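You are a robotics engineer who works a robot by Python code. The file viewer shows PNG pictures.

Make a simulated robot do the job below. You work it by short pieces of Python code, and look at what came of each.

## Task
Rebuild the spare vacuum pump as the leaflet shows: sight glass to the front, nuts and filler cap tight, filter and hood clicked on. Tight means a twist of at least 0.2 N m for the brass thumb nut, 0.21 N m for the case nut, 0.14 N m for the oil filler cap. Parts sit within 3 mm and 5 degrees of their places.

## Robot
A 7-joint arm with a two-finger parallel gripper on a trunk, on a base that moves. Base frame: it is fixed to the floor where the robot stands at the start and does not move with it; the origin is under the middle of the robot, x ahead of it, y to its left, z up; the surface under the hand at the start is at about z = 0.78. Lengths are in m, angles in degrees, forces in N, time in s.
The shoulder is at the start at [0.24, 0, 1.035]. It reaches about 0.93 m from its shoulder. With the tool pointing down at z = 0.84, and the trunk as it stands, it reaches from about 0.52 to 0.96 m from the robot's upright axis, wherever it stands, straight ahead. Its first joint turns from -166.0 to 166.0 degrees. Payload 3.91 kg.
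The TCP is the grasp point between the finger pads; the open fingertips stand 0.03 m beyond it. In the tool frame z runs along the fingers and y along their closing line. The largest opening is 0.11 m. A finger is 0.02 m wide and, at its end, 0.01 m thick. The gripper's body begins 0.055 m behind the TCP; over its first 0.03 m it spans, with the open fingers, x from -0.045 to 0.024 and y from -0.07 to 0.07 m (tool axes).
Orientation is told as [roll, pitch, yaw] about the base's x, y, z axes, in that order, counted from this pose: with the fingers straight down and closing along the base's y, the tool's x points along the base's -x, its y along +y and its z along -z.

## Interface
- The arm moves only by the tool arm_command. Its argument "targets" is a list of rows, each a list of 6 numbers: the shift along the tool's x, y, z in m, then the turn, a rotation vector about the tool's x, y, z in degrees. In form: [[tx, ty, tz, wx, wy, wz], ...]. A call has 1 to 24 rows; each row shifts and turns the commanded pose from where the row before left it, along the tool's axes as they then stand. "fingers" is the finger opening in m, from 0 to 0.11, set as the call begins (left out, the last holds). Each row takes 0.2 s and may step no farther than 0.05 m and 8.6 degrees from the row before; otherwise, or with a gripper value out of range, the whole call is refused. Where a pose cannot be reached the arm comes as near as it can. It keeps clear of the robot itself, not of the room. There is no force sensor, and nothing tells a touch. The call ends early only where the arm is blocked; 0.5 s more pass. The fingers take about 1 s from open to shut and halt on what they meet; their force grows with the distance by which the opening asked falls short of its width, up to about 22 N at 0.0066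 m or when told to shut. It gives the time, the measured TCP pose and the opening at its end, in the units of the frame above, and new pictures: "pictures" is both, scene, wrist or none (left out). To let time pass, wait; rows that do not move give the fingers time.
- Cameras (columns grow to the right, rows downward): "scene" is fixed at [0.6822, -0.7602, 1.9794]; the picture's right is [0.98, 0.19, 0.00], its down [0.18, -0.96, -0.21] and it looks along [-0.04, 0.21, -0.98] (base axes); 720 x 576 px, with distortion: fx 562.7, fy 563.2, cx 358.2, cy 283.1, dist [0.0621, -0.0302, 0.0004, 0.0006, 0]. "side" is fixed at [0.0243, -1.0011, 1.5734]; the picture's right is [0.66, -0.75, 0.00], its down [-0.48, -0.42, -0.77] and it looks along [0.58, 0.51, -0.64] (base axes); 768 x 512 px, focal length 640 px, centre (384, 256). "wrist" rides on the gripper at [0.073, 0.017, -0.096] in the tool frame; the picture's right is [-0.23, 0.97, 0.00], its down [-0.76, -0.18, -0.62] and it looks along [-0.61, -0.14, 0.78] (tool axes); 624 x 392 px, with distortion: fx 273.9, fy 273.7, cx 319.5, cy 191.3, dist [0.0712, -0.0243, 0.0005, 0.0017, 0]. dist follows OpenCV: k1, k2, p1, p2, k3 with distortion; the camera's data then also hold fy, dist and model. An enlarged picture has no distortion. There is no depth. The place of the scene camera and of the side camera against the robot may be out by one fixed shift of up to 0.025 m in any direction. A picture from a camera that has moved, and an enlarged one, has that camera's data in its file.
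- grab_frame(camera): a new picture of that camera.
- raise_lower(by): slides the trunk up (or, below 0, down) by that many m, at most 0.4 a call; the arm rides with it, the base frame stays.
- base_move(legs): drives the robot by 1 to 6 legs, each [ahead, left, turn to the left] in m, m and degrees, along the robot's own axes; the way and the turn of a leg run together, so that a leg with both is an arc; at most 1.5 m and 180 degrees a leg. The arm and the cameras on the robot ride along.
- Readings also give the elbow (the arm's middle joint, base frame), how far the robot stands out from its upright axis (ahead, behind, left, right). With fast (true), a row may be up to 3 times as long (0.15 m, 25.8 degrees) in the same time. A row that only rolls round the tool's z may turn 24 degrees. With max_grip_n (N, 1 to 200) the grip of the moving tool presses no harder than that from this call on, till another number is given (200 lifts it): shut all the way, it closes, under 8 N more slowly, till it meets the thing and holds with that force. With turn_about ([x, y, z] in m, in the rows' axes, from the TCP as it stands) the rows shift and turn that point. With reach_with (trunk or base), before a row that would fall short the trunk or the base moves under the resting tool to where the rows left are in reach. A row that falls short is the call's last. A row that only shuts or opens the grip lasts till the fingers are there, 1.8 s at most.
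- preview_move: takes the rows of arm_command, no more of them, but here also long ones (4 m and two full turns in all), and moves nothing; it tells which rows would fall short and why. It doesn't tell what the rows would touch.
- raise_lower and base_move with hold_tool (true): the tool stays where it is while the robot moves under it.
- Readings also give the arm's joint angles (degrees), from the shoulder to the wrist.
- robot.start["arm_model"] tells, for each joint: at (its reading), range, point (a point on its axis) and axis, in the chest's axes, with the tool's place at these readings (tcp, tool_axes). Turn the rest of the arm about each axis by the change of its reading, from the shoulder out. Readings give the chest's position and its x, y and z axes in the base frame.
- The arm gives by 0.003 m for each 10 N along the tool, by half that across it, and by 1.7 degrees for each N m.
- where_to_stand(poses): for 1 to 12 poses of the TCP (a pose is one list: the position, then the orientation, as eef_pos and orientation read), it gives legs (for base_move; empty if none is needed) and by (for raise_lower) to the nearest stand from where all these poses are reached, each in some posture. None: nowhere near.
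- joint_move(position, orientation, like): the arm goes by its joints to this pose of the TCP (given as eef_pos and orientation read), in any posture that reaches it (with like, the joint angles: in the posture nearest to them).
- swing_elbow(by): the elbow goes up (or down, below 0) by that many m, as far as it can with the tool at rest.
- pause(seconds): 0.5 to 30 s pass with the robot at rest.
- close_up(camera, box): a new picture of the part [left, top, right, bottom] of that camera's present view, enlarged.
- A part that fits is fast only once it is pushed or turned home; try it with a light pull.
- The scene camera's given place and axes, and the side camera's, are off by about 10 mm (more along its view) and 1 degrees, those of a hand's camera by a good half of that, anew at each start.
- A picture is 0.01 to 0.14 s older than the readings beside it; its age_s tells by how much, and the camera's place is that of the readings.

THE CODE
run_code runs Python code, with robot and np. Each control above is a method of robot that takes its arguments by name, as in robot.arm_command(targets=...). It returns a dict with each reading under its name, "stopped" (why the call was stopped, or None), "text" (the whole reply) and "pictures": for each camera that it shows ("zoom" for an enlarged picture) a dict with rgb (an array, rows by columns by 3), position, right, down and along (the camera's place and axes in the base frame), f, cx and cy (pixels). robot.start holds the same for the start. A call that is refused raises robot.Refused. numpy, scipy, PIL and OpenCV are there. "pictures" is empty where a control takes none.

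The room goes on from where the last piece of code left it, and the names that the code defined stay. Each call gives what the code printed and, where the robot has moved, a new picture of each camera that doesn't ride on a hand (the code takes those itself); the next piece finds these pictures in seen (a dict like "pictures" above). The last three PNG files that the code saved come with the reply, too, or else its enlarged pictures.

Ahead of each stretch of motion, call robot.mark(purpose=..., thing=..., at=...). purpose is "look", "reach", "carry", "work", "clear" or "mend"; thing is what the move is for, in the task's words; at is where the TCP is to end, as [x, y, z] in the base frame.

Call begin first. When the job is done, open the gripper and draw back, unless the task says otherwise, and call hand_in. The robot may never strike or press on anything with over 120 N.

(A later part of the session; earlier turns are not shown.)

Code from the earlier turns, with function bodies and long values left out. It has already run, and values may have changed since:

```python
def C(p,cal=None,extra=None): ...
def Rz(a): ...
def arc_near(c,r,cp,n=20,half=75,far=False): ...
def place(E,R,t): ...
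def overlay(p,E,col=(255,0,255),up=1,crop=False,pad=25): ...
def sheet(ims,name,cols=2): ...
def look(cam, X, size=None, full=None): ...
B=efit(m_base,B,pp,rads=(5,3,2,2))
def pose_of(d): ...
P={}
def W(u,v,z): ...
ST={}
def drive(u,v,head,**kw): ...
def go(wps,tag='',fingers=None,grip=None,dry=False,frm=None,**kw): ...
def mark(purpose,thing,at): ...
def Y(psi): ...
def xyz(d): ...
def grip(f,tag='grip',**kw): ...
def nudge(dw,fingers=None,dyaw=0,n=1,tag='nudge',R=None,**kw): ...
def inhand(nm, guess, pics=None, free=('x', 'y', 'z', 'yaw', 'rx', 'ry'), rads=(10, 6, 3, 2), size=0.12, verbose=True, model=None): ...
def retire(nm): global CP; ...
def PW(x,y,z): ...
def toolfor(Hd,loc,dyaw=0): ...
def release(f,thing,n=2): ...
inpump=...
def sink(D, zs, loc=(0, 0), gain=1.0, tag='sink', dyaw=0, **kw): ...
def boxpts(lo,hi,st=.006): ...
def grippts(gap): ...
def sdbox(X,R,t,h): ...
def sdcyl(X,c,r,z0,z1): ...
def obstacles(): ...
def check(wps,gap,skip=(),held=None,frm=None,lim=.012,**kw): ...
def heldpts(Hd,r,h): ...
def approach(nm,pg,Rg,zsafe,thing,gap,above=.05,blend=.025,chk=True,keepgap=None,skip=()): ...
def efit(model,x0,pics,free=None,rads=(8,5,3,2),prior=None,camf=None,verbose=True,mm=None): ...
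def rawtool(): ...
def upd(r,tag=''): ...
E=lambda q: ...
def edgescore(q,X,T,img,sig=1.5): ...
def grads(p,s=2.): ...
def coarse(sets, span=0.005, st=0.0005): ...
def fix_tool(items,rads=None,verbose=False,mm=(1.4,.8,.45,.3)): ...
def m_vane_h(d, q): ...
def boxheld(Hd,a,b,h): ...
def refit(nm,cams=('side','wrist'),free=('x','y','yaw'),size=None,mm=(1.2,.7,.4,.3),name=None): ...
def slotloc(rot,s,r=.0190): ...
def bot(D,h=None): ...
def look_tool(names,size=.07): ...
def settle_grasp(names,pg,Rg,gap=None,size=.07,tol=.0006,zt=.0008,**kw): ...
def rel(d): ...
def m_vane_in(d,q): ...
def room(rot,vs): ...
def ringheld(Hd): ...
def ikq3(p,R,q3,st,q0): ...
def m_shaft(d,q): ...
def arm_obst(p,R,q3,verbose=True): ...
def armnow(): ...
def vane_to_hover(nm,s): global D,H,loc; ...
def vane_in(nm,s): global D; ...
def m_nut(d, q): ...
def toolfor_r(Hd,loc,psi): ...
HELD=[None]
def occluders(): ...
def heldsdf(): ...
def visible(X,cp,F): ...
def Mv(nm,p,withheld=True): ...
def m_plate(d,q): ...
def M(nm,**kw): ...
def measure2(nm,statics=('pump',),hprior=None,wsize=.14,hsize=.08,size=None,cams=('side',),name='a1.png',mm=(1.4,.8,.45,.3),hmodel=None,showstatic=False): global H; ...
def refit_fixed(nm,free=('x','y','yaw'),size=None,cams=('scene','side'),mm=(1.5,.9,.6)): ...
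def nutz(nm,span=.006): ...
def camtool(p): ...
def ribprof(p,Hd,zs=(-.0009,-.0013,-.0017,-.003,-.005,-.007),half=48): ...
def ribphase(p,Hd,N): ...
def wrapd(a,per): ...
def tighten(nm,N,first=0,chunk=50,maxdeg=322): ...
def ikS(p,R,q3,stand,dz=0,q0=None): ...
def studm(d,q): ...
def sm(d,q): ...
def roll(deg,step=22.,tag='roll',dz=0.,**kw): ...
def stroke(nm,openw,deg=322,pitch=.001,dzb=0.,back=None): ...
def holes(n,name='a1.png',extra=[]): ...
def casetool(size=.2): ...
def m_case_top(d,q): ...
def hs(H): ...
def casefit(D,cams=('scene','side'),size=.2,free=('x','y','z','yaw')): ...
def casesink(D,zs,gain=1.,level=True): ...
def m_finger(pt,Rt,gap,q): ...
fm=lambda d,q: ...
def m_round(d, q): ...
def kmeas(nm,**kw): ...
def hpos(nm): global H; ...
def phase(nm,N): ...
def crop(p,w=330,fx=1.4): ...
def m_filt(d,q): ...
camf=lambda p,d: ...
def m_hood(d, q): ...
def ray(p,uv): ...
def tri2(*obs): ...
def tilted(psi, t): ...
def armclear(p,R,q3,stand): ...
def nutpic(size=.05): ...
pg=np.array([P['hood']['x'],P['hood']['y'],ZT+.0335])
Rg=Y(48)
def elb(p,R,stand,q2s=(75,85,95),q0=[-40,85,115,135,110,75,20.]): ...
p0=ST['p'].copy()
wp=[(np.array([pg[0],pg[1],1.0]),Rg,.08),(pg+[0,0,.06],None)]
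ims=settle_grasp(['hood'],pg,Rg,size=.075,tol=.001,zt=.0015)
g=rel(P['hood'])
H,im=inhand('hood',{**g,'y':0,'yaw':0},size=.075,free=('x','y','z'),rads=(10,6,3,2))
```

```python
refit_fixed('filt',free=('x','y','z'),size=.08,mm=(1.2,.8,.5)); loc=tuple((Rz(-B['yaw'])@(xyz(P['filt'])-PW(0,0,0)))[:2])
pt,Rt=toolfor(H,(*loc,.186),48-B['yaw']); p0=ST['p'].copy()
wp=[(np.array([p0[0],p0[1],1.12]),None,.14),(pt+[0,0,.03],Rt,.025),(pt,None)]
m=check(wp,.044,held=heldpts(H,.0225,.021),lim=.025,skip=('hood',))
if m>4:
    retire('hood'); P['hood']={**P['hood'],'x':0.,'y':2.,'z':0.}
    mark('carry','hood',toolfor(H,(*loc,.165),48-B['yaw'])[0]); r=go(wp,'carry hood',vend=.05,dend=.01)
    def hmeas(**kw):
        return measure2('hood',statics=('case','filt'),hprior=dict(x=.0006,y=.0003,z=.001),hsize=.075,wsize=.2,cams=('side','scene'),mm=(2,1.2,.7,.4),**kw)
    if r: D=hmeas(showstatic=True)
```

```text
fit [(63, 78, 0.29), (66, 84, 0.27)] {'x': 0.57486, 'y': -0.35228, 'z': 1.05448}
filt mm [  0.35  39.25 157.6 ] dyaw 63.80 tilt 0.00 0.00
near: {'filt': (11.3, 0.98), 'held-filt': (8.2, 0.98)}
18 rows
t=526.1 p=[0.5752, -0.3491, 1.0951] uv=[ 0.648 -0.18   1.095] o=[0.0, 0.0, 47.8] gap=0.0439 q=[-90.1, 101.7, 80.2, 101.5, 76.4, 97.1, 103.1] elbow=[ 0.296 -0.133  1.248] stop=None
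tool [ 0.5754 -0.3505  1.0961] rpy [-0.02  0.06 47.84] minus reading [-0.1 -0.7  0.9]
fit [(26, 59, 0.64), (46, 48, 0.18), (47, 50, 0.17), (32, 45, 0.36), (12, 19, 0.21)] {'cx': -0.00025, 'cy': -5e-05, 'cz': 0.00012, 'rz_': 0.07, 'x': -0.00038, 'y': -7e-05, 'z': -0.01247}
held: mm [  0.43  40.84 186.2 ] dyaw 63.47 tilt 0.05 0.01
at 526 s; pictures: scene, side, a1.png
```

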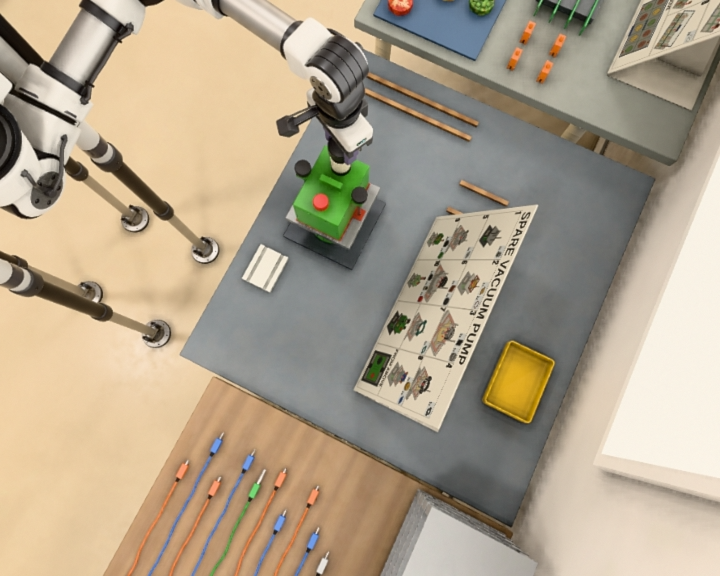

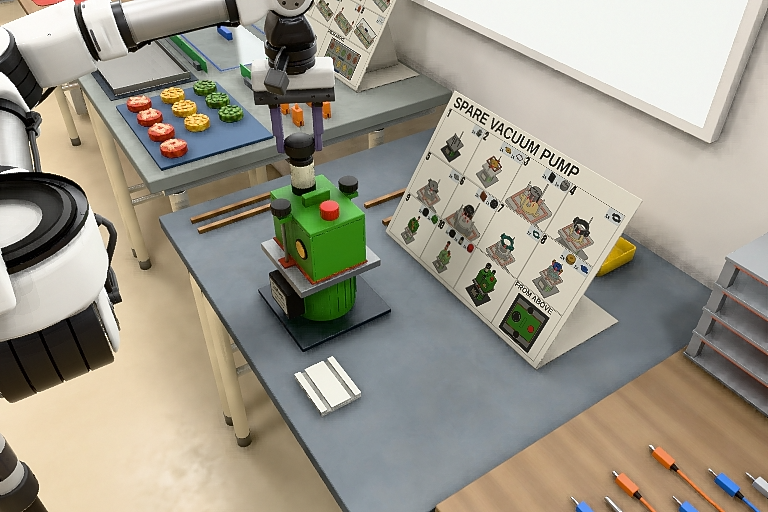

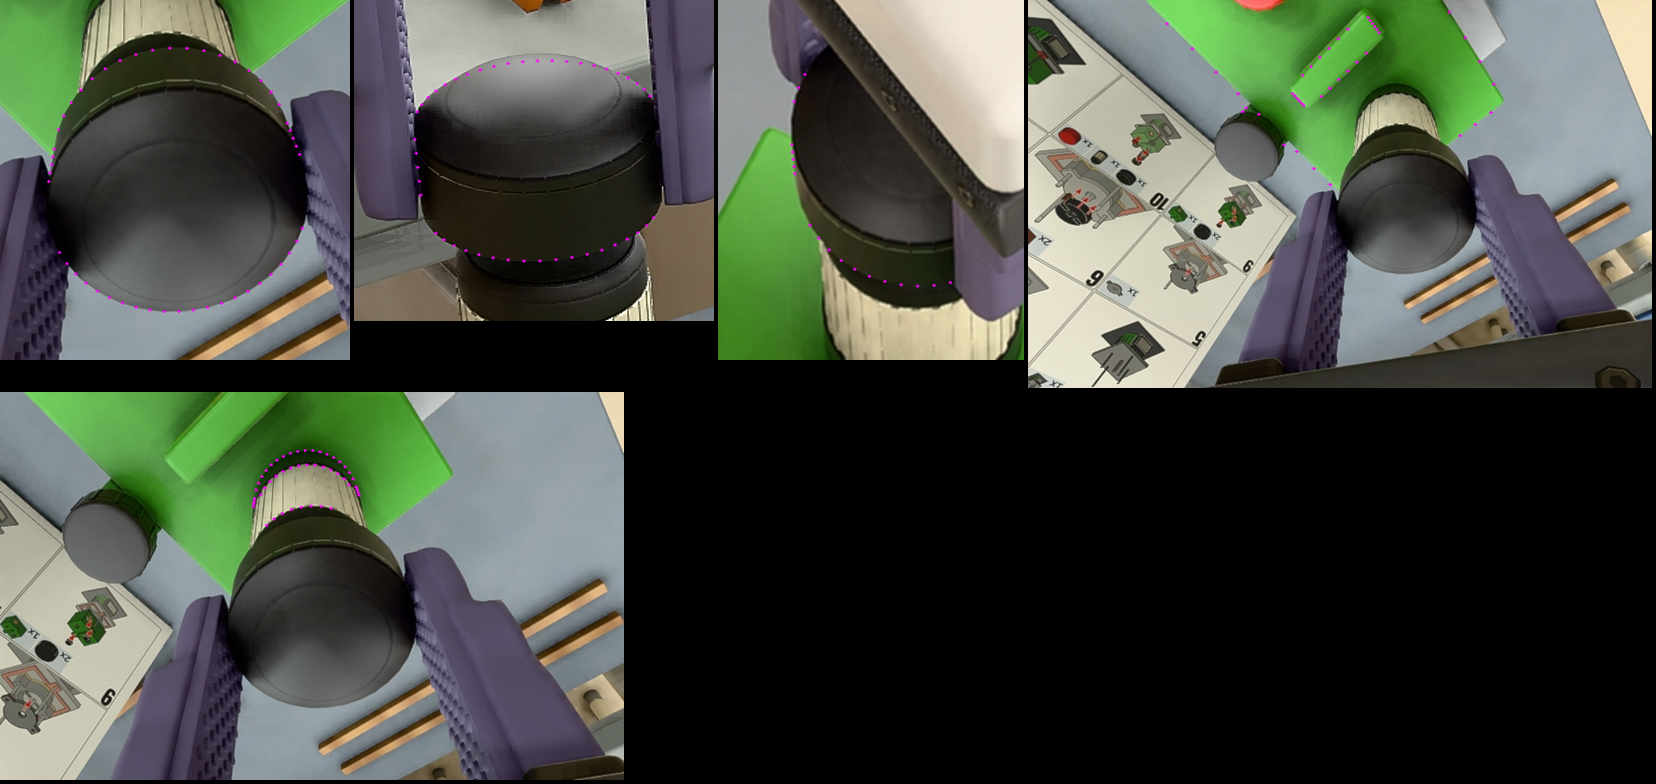

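```python
sink(D,[.184,.1815,.179],loc=loc,gain=.75); D=hmeas()
if np.linalg.norm((xyz(D)-PW(*loc,0))[:2])<.0012:
    mark('work','hood',toolfor(H,(*loc,.165),48-B['yaw'])[0])
    sink(D,[.1775,.175,.1725,.170,.168],loc=loc,gain=.6); D=hmeas(); hs(H)
```

```text
t=527.0 p=[0.5736, -0.3505, 1.0875] uv=[ 0.647 -0.182  1.088] o=[0.0, 0.0, 47.8] gap=0.0439 q=[-90.3, 101.2, 80.8, 102.3, 76.9, 96.5, 102.7] elbow=[ 0.288 -0.133  1.242] stop=None
tool [ 0.5741 -0.3516  1.0886] rpy [-0.02  0.06 47.86] minus reading [-0.6 -0.6  1. ]
fit [(30, 58, 0.58), (39, 40, 0.35), (48, 50, 0.15), (31, 50, 0.35), (18, 19, 0.19)] {'cx': -0.00157, 'cy': -0.00013, 'cz': 0.00046, 'rz_': 0.04, 'x': -0.00034, 'y': -9e-05, 'z': -0.01249}
held: mm [ -0.44  39.42 178.72] dyaw 63.50 tilt 0.05 0.02
t=528.3 p=[0.5743, -0.3516, 1.0776] uv=[ 0.648 -0.183  1.078] o=[0.0, 0.0, 47.8] gap=0.0439 q=[-90.4, 100.5, 81.6, 102.8, 77.7, 95.7, 102.4] elbow=[ 0.294 -0.13   1.238] stop=None
tool [ 0.5744 -0.3522  1.0789] rpy [-0.05  0.1  47.9 ] minus reading [-0.1 -0.8  0.8]
fit [(27, 58, 0.63), (39, 40, 0.19), (49, 50, 0.13), (32, 45, 0.28), (18, 19, 0.16)] {'cx': -0.00027, 'cy': -0.00123, 'cz': -0.00029, 'rz_': 0.08, 'x': -0.00036, 'y': -8e-05, 'z': -0.01249}
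held: mm [ -0.14  38.92 169.03] dyaw 63.53 tilt -0.00 0.02
{'x': -0.36, 'y': -0.08, 'z': -12.49, 'yaw': 0.0, 'rx': 0.06, 'ry': -0.09}
at 528 s; pictures: scene, side, a1.png
```

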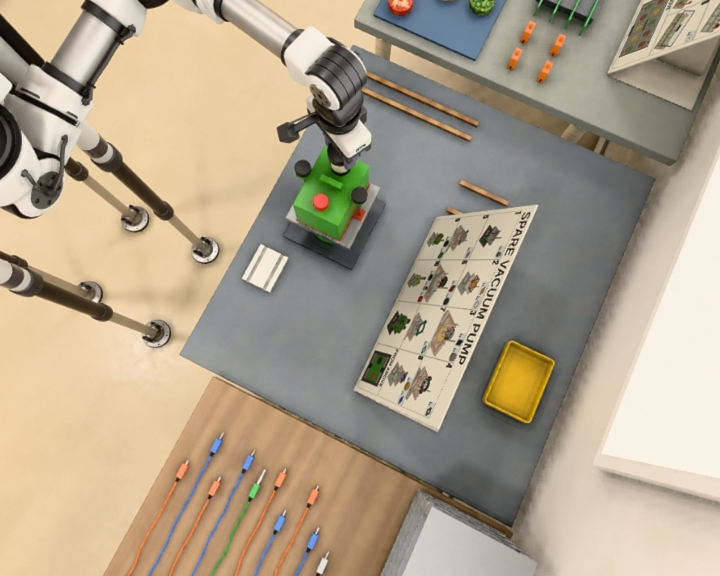

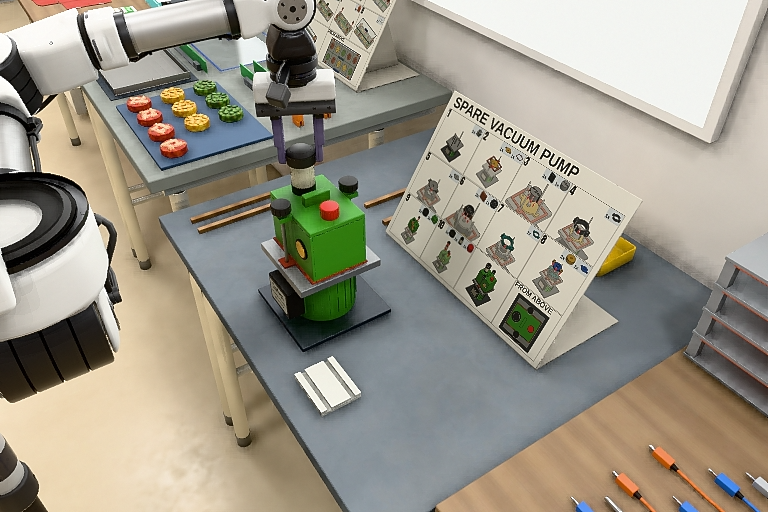

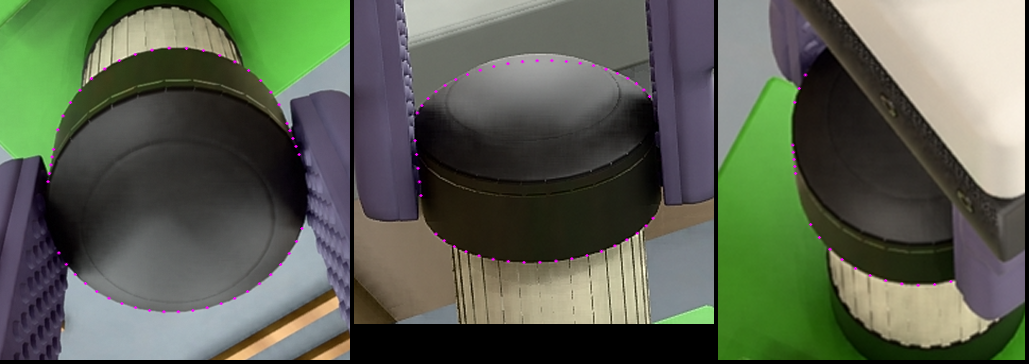

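```python
nudge(np.array([.0003,.0002,-.005]),n=4,tag='press'); D=hmeas(); hs(H)
```

```text
t=529.2 p=[0.5743, -0.3522, 1.0736] uv=[ 0.648 -0.184  1.074] o=[0.0, 0.0, 47.8] gap=0.0439 q=[-90.3, 100.2, 82.0, 102.8, 78.1, 95.5, 102.5] elbow=[ 0.292 -0.13   1.238] stop=None
tool [ 0.5753 -0.352   1.0742] rpy [ 0.03  0.12 47.9 ] minus reading [ 0.3 -0.7  0.9]
fit [(26, 56, 0.61), (38, 39, 0.32), (49, 50, 0.14), (34, 45, 0.35), (18, 19, 0.5)] {'cx': -0.00058, 'cy': -0.00185, 'cz': 0.00108, 'rz_': 0.13, 'x': -0.00034, 'y': -8e-05, 'z': -0.01254}
held: mm [  0.64  39.4  164.8 ] dyaw 63.52 tilt 0.03 0.09
{'x': -0.34, 'y': -0.08, 'z': -12.54, 'yaw': 0.0, 'rx': 0.06, 'ry': -0.09}
at 529 s; pictures: scene, side, a1.png
```

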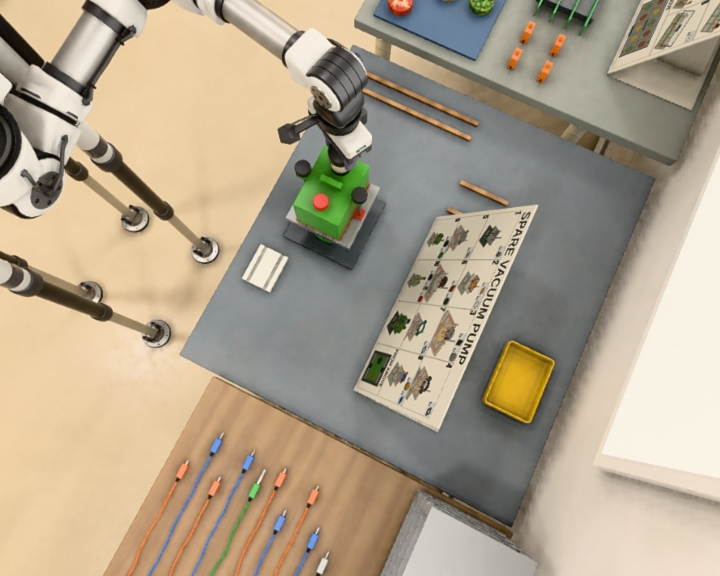

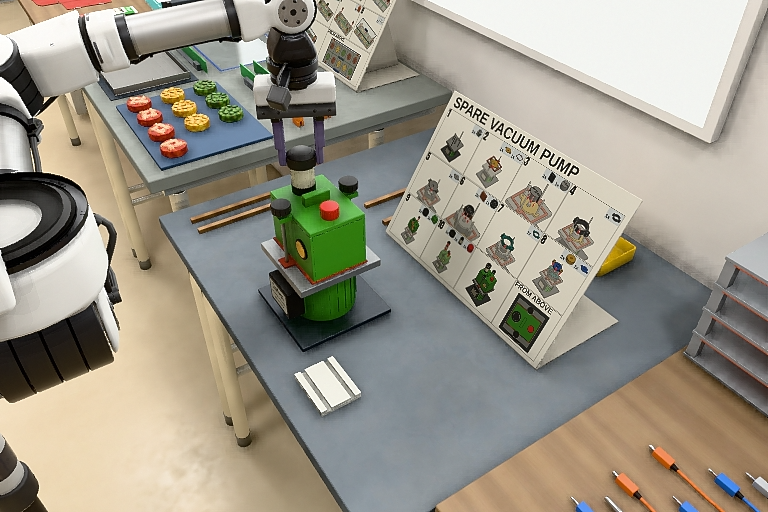

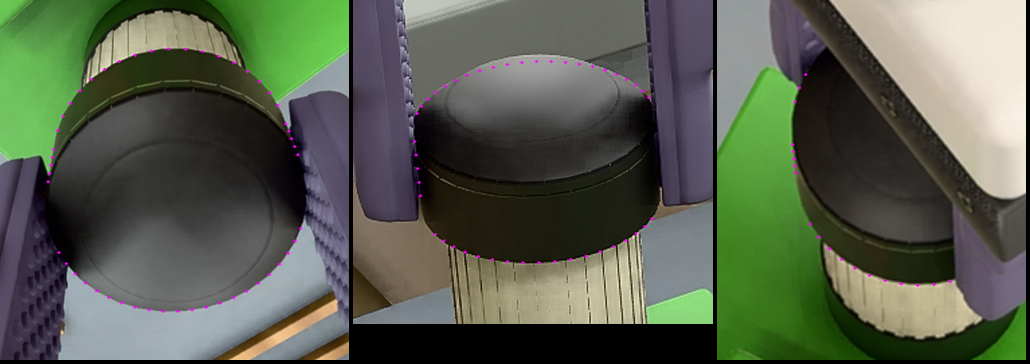

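```python
nudge(np.array([0,0,-.006]),n=4,tag='press'); D=hmeas(); hs(H)
```

```text
t=530.2 p=[0.5742, -0.3522, 1.0736] uv=[ 0.648 -0.184  1.074] o=[-0.1, -0.1, 47.8] gap=0.0439 q=[-90.2, 100.1, 82.1, 102.8, 78.3, 95.4, 102.5] elbow=[ 0.293 -0.131  1.238] stop=None
tool [ 0.575  -0.352   1.0742] rpy [-0.06  0.01 47.81] minus reading [ 0.1 -0.7  0.9]
fit [(29, 56, 0.65), (36, 39, 0.16), (49, 50, 0.14), (34, 45, 0.33), (18, 19, 0.19)] {'cx': -0.00064, 'cy': -0.0016, 'cz': 0.00072, 'rz_': -0.0, 'x': -0.00035, 'y': -7e-05, 'z': -0.01248}
held: mm [  0.35  39.27 164.47] dyaw 63.39 tilt 0.06 -0.05
{'x': -0.35, 'y': -0.07, 'z': -12.48, 'yaw': 0.0, 'rx': 0.06, 'ry': -0.09}
at 530 s; pictures: scene, side, a1.png
```

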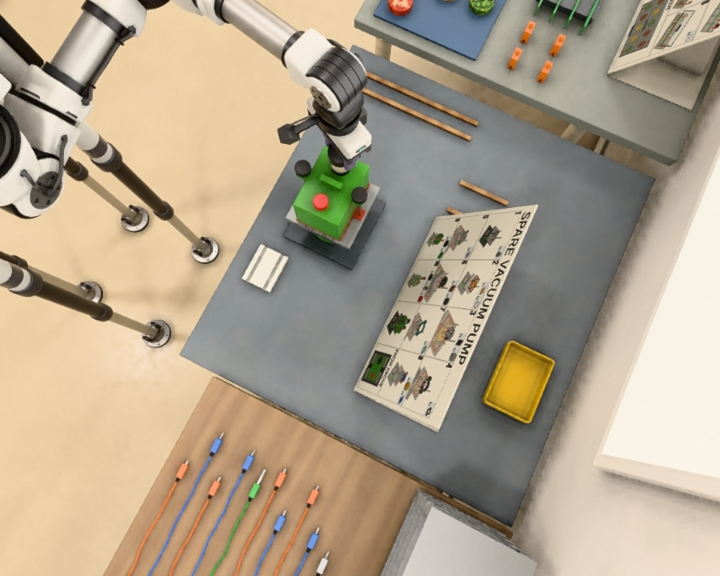

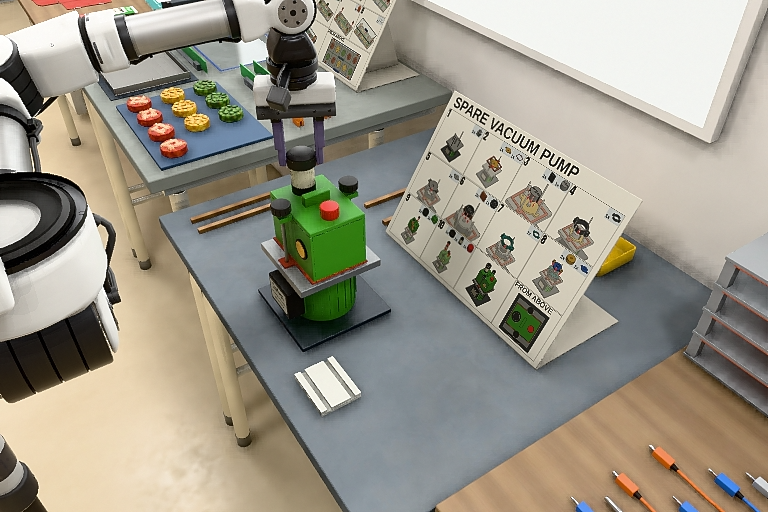

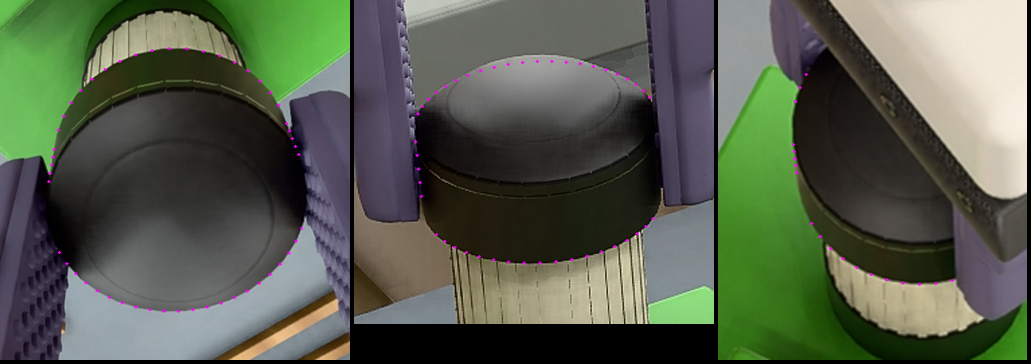

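```python
nudge(np.array([0,0,.0062]),n=2,tag='unload'); z0=ST['p'][2]
nudge(np.array([0,0,.006]),n=4,tag='pull',max_grip_n=3); print('hand rose',(ST['p'][2]-z0)*1000)
p=look('side',xyz(D)-[0,0,.02])
def mb(d,q):
    R,t=pose_of(d); cp=R.T@(q['position']-t); return place([arc_near([0,0,-d['h']],d['R'],cp,24,60)],R,t)
Dh=efit(mb,D,[p],free=['z'],mm=(6,3,1,.5)); print(inpump(Dh))
h,im=inhand('hood',{**H,'z':H['z']-.004},size=.075,free=('z',),rads=(16,8,4,2)); hs(h)
sheet([overlay(C(p),lambda q:m_hood(D,q)+M('filt')(q),crop=388,pad=45)]+im,'a1.png',2)
```

```text
t=530.8 p=[0.5744, -0.3522, 1.0736] uv=[ 0.648 -0.184  1.074] o=[0.1, 0.1, 47.8] gap=0.0439 q=[-90.2, 100.2, 82.0, 102.7, 78.1, 95.5, 102.5] elbow=[ 0.293 -0.131  1.238] stop=None
t=531.9 p=[0.5753, -0.3512, 1.0769] uv=[ 0.649 -0.182  1.077] o=[0.2, 0.4, 48.2] gap=0.0449 q=[-90.1, 100.5, 81.7, 102.4, 77.6, 95.9, 102.2] elbow=[ 0.293 -0.128  1.236] stop=None
hand rose 3.8254186360902054
fit [(24, 24, 0.08)] {'z': 1.06138}
mm [  0.35  39.27 164.51] dyaw 63.39 tilt 0.06 -0.05
fit [(42, 50, 0.45)] {'z': -0.0164}
{'x': -0.35, 'y': -0.07, 'z': -16.4, 'yaw': 0.0, 'rx': 0.06, 'ry': -0.09}
at 532 s; pictures: scene, side, a1.png
```

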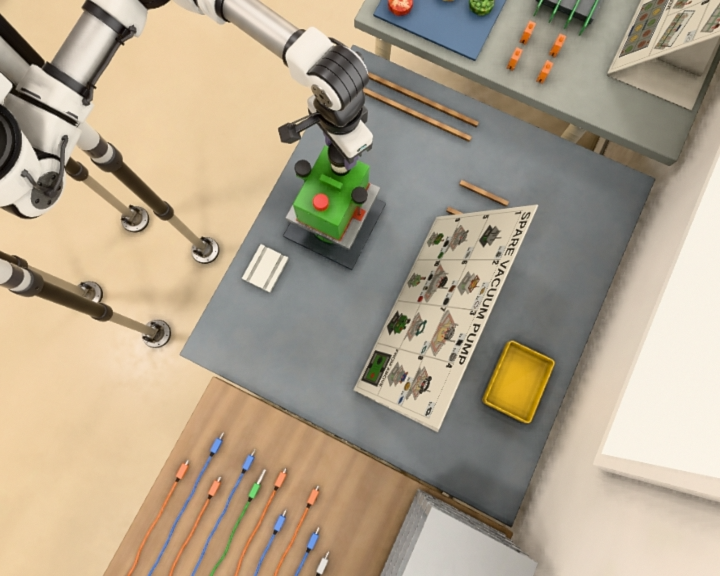

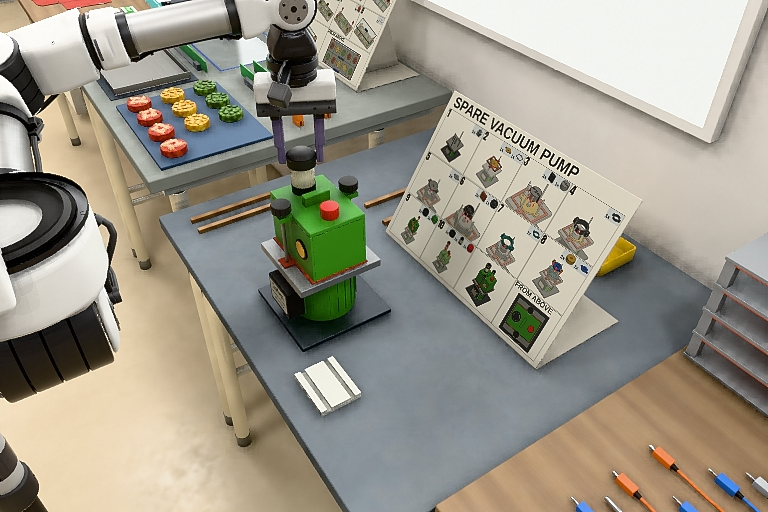

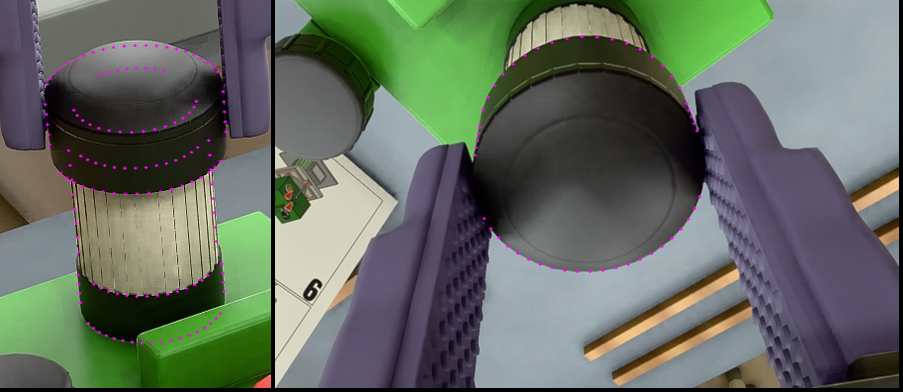

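```python
P['hood']={**Dh,'rx':0,'ry':0}; HELD[0]=None; p0=ST['p'].copy(); pe=W(.53,-.15,1.19)
mark('clear','hood',pe); upd(robot.arm_command(targets=[[0]*6],fingers=.07,max_grip_n=200),'release'); p0=ST['p'].copy()
wp=[(np.array([p0[0],p0[1],1.16]),None,.04),(pe,None)]
if check(wp,.07,lim=.03)>5: go(wp,'back')
a=look('side',PW(0,0,.04),.34); b=look('scene',PW(0,0,.08),.26); sheet([a['rgb'],b['rgb']],'a1.png',2)
c,_=casefit(P['case'])
for k in ('kn1','kn2','red','filt'):
    keep=dict(P[k]); refit_fixed(k,free=('x','y','z'),size=.06,mm=(1.2,.8,.5)); P[k]=keep
```

```text
t=532.9 p=[0.5762, -0.3515, 1.0776] uv=[ 0.65  -0.182  1.078] o=[-0.1, -0.1, 48.2] gap=0.0698 q=[-90.3, 100.6, 81.5, 102.6, 77.8, 95.6, 102.1] elbow=[ 0.295 -0.131  1.242] stop=None
near: {'filt': (16.3, 0.0), 'hood': (12.2, 0.0)}
6 rows
t=535.2 p=[0.4715, -0.2878, 1.1892] uv=[ 0.532 -0.149  1.189] o=[0.0, -0.1, 48.2] gap=0.0698 q=[-108.8, 108.7, 69.1, 107.0, 65.4, 103.1, 111.3] elbow=[ 0.183 -0.154  1.299] stop=None
fit [(67, 90, 0.55), (77, 101, 0.49)] {'x': 0.56424, 'y': -0.39091, 'z': 0.99258, 'yaw': -15.55}
fixed cams: mm [ 0.48 -0.81 95.7 ] dyaw 0.03 tilt 0.00 0.00
fit [(52, 54, 0.21), (51, 54, 0.19)] {'x': 0.61994, 'y': -0.40554, 'z': 1.01162}
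kn1 mm [ 58.07   0.06 114.74] dyaw 15.58 tilt 0.00 0.00
fit [(51, 54, 0.26), (52, 54, 0.2)] {'x': 0.50817, 'y': -0.37423, 'z': 1.01161}
kn2 mm [-58.01   0.2  114.74] dyaw 15.58 tilt 0.00 0.00
fit [(54, 54, 0.21), (54, 54, 0.15)] {'x': 0.55304, 'y': -0.43117, 'z': 1.01105}
red mm [  0.51 -42.6  114.17] dyaw 15.58 tilt 0.00 0.00
fit [(35, 40, 0.13), (36, 42, 0.36)] {'x': 0.5748, 'y': -0.35242, 'z': 1.05466}
filt mm [  0.32  39.1  157.78] dyaw 63.80 tilt 0.00 0.00
at 535 s; pictures: scene, side, a1.png
```

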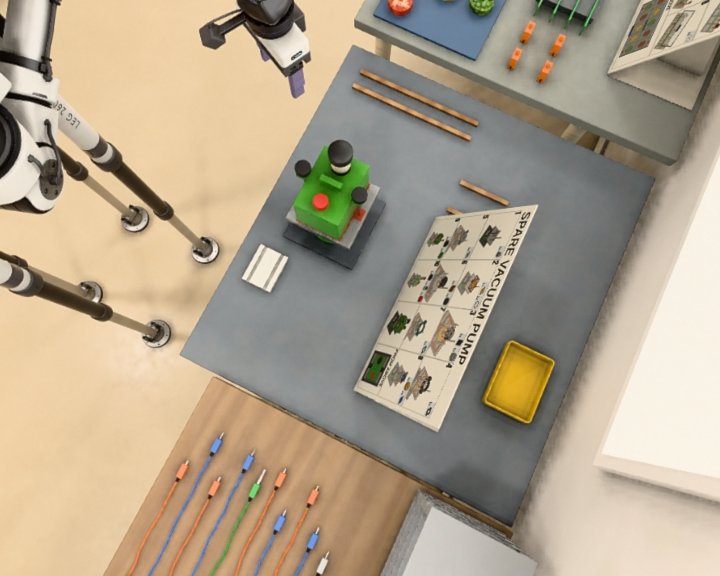

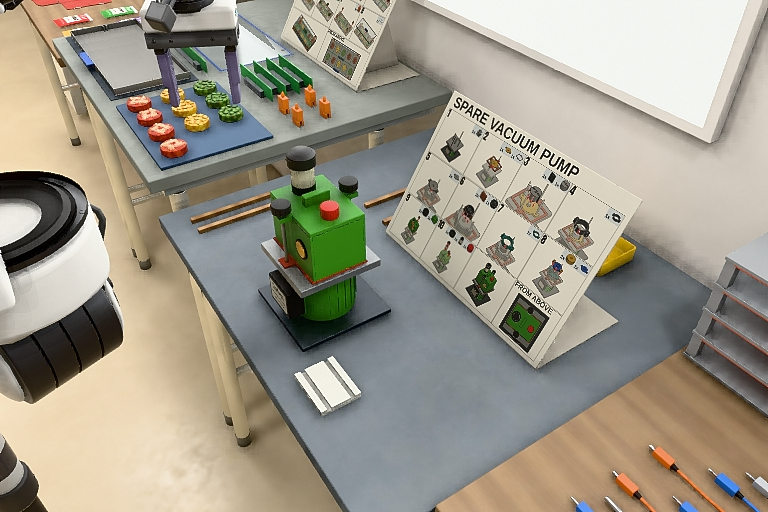

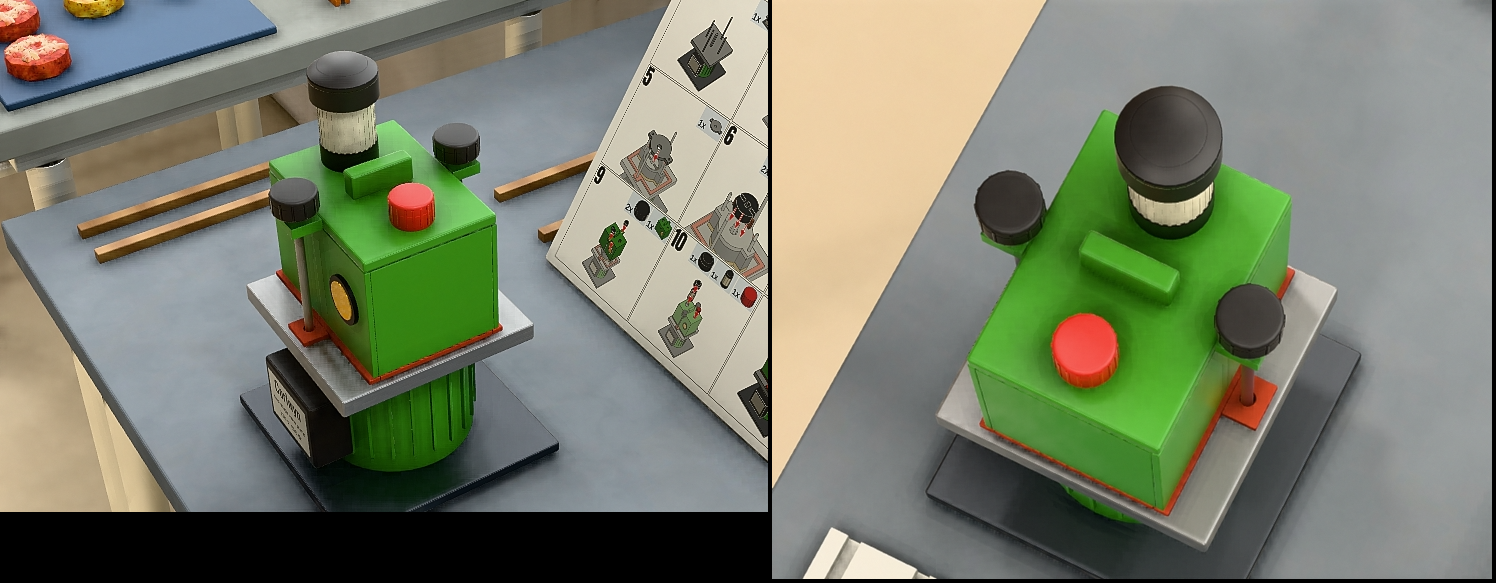

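```python
s0=robot.start['pictures']; now={c:robot.grab_frame(camera=c)['pictures'][c]['rgb'] for c in ('scene','side')}
cams=[c for c in ('scene','side') if c in s0]; print(cams)
sheet([im for c in cams for im in (s0[c]['rgb'],now[c])],'a1.png',2)
```

```text
['scene', 'side']
at 535 s; pictures: a1.png
```

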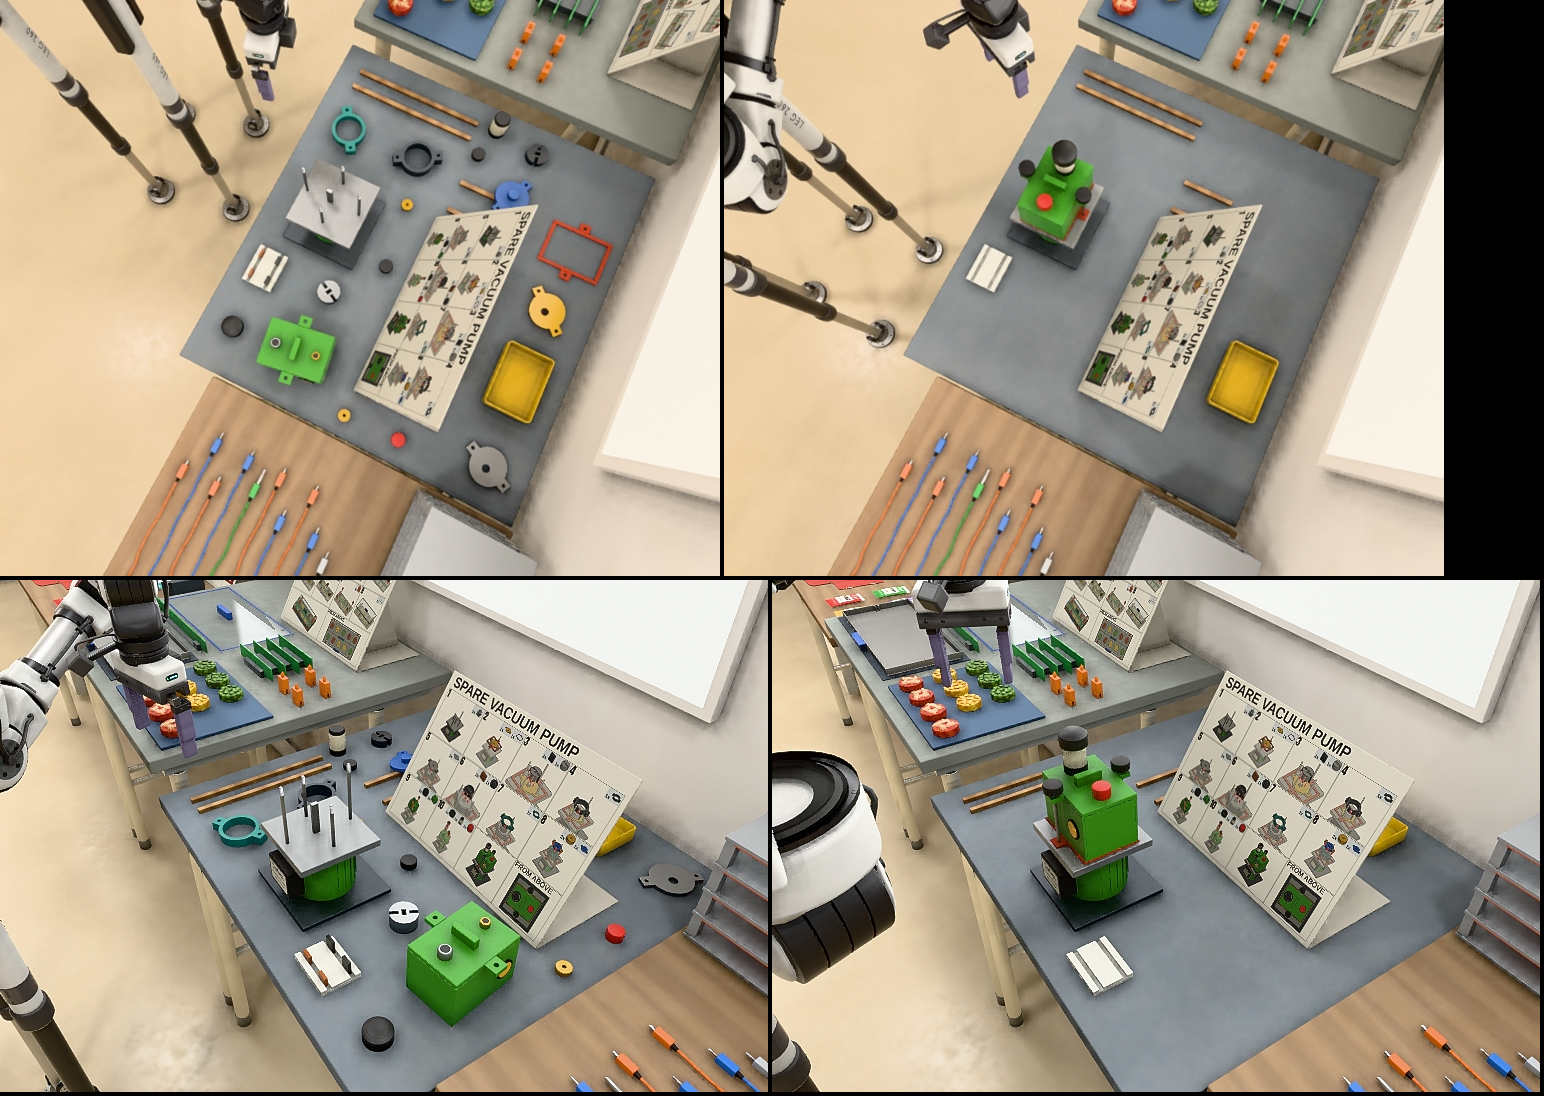

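Request:
hand_in()

```text
Handed in.
```

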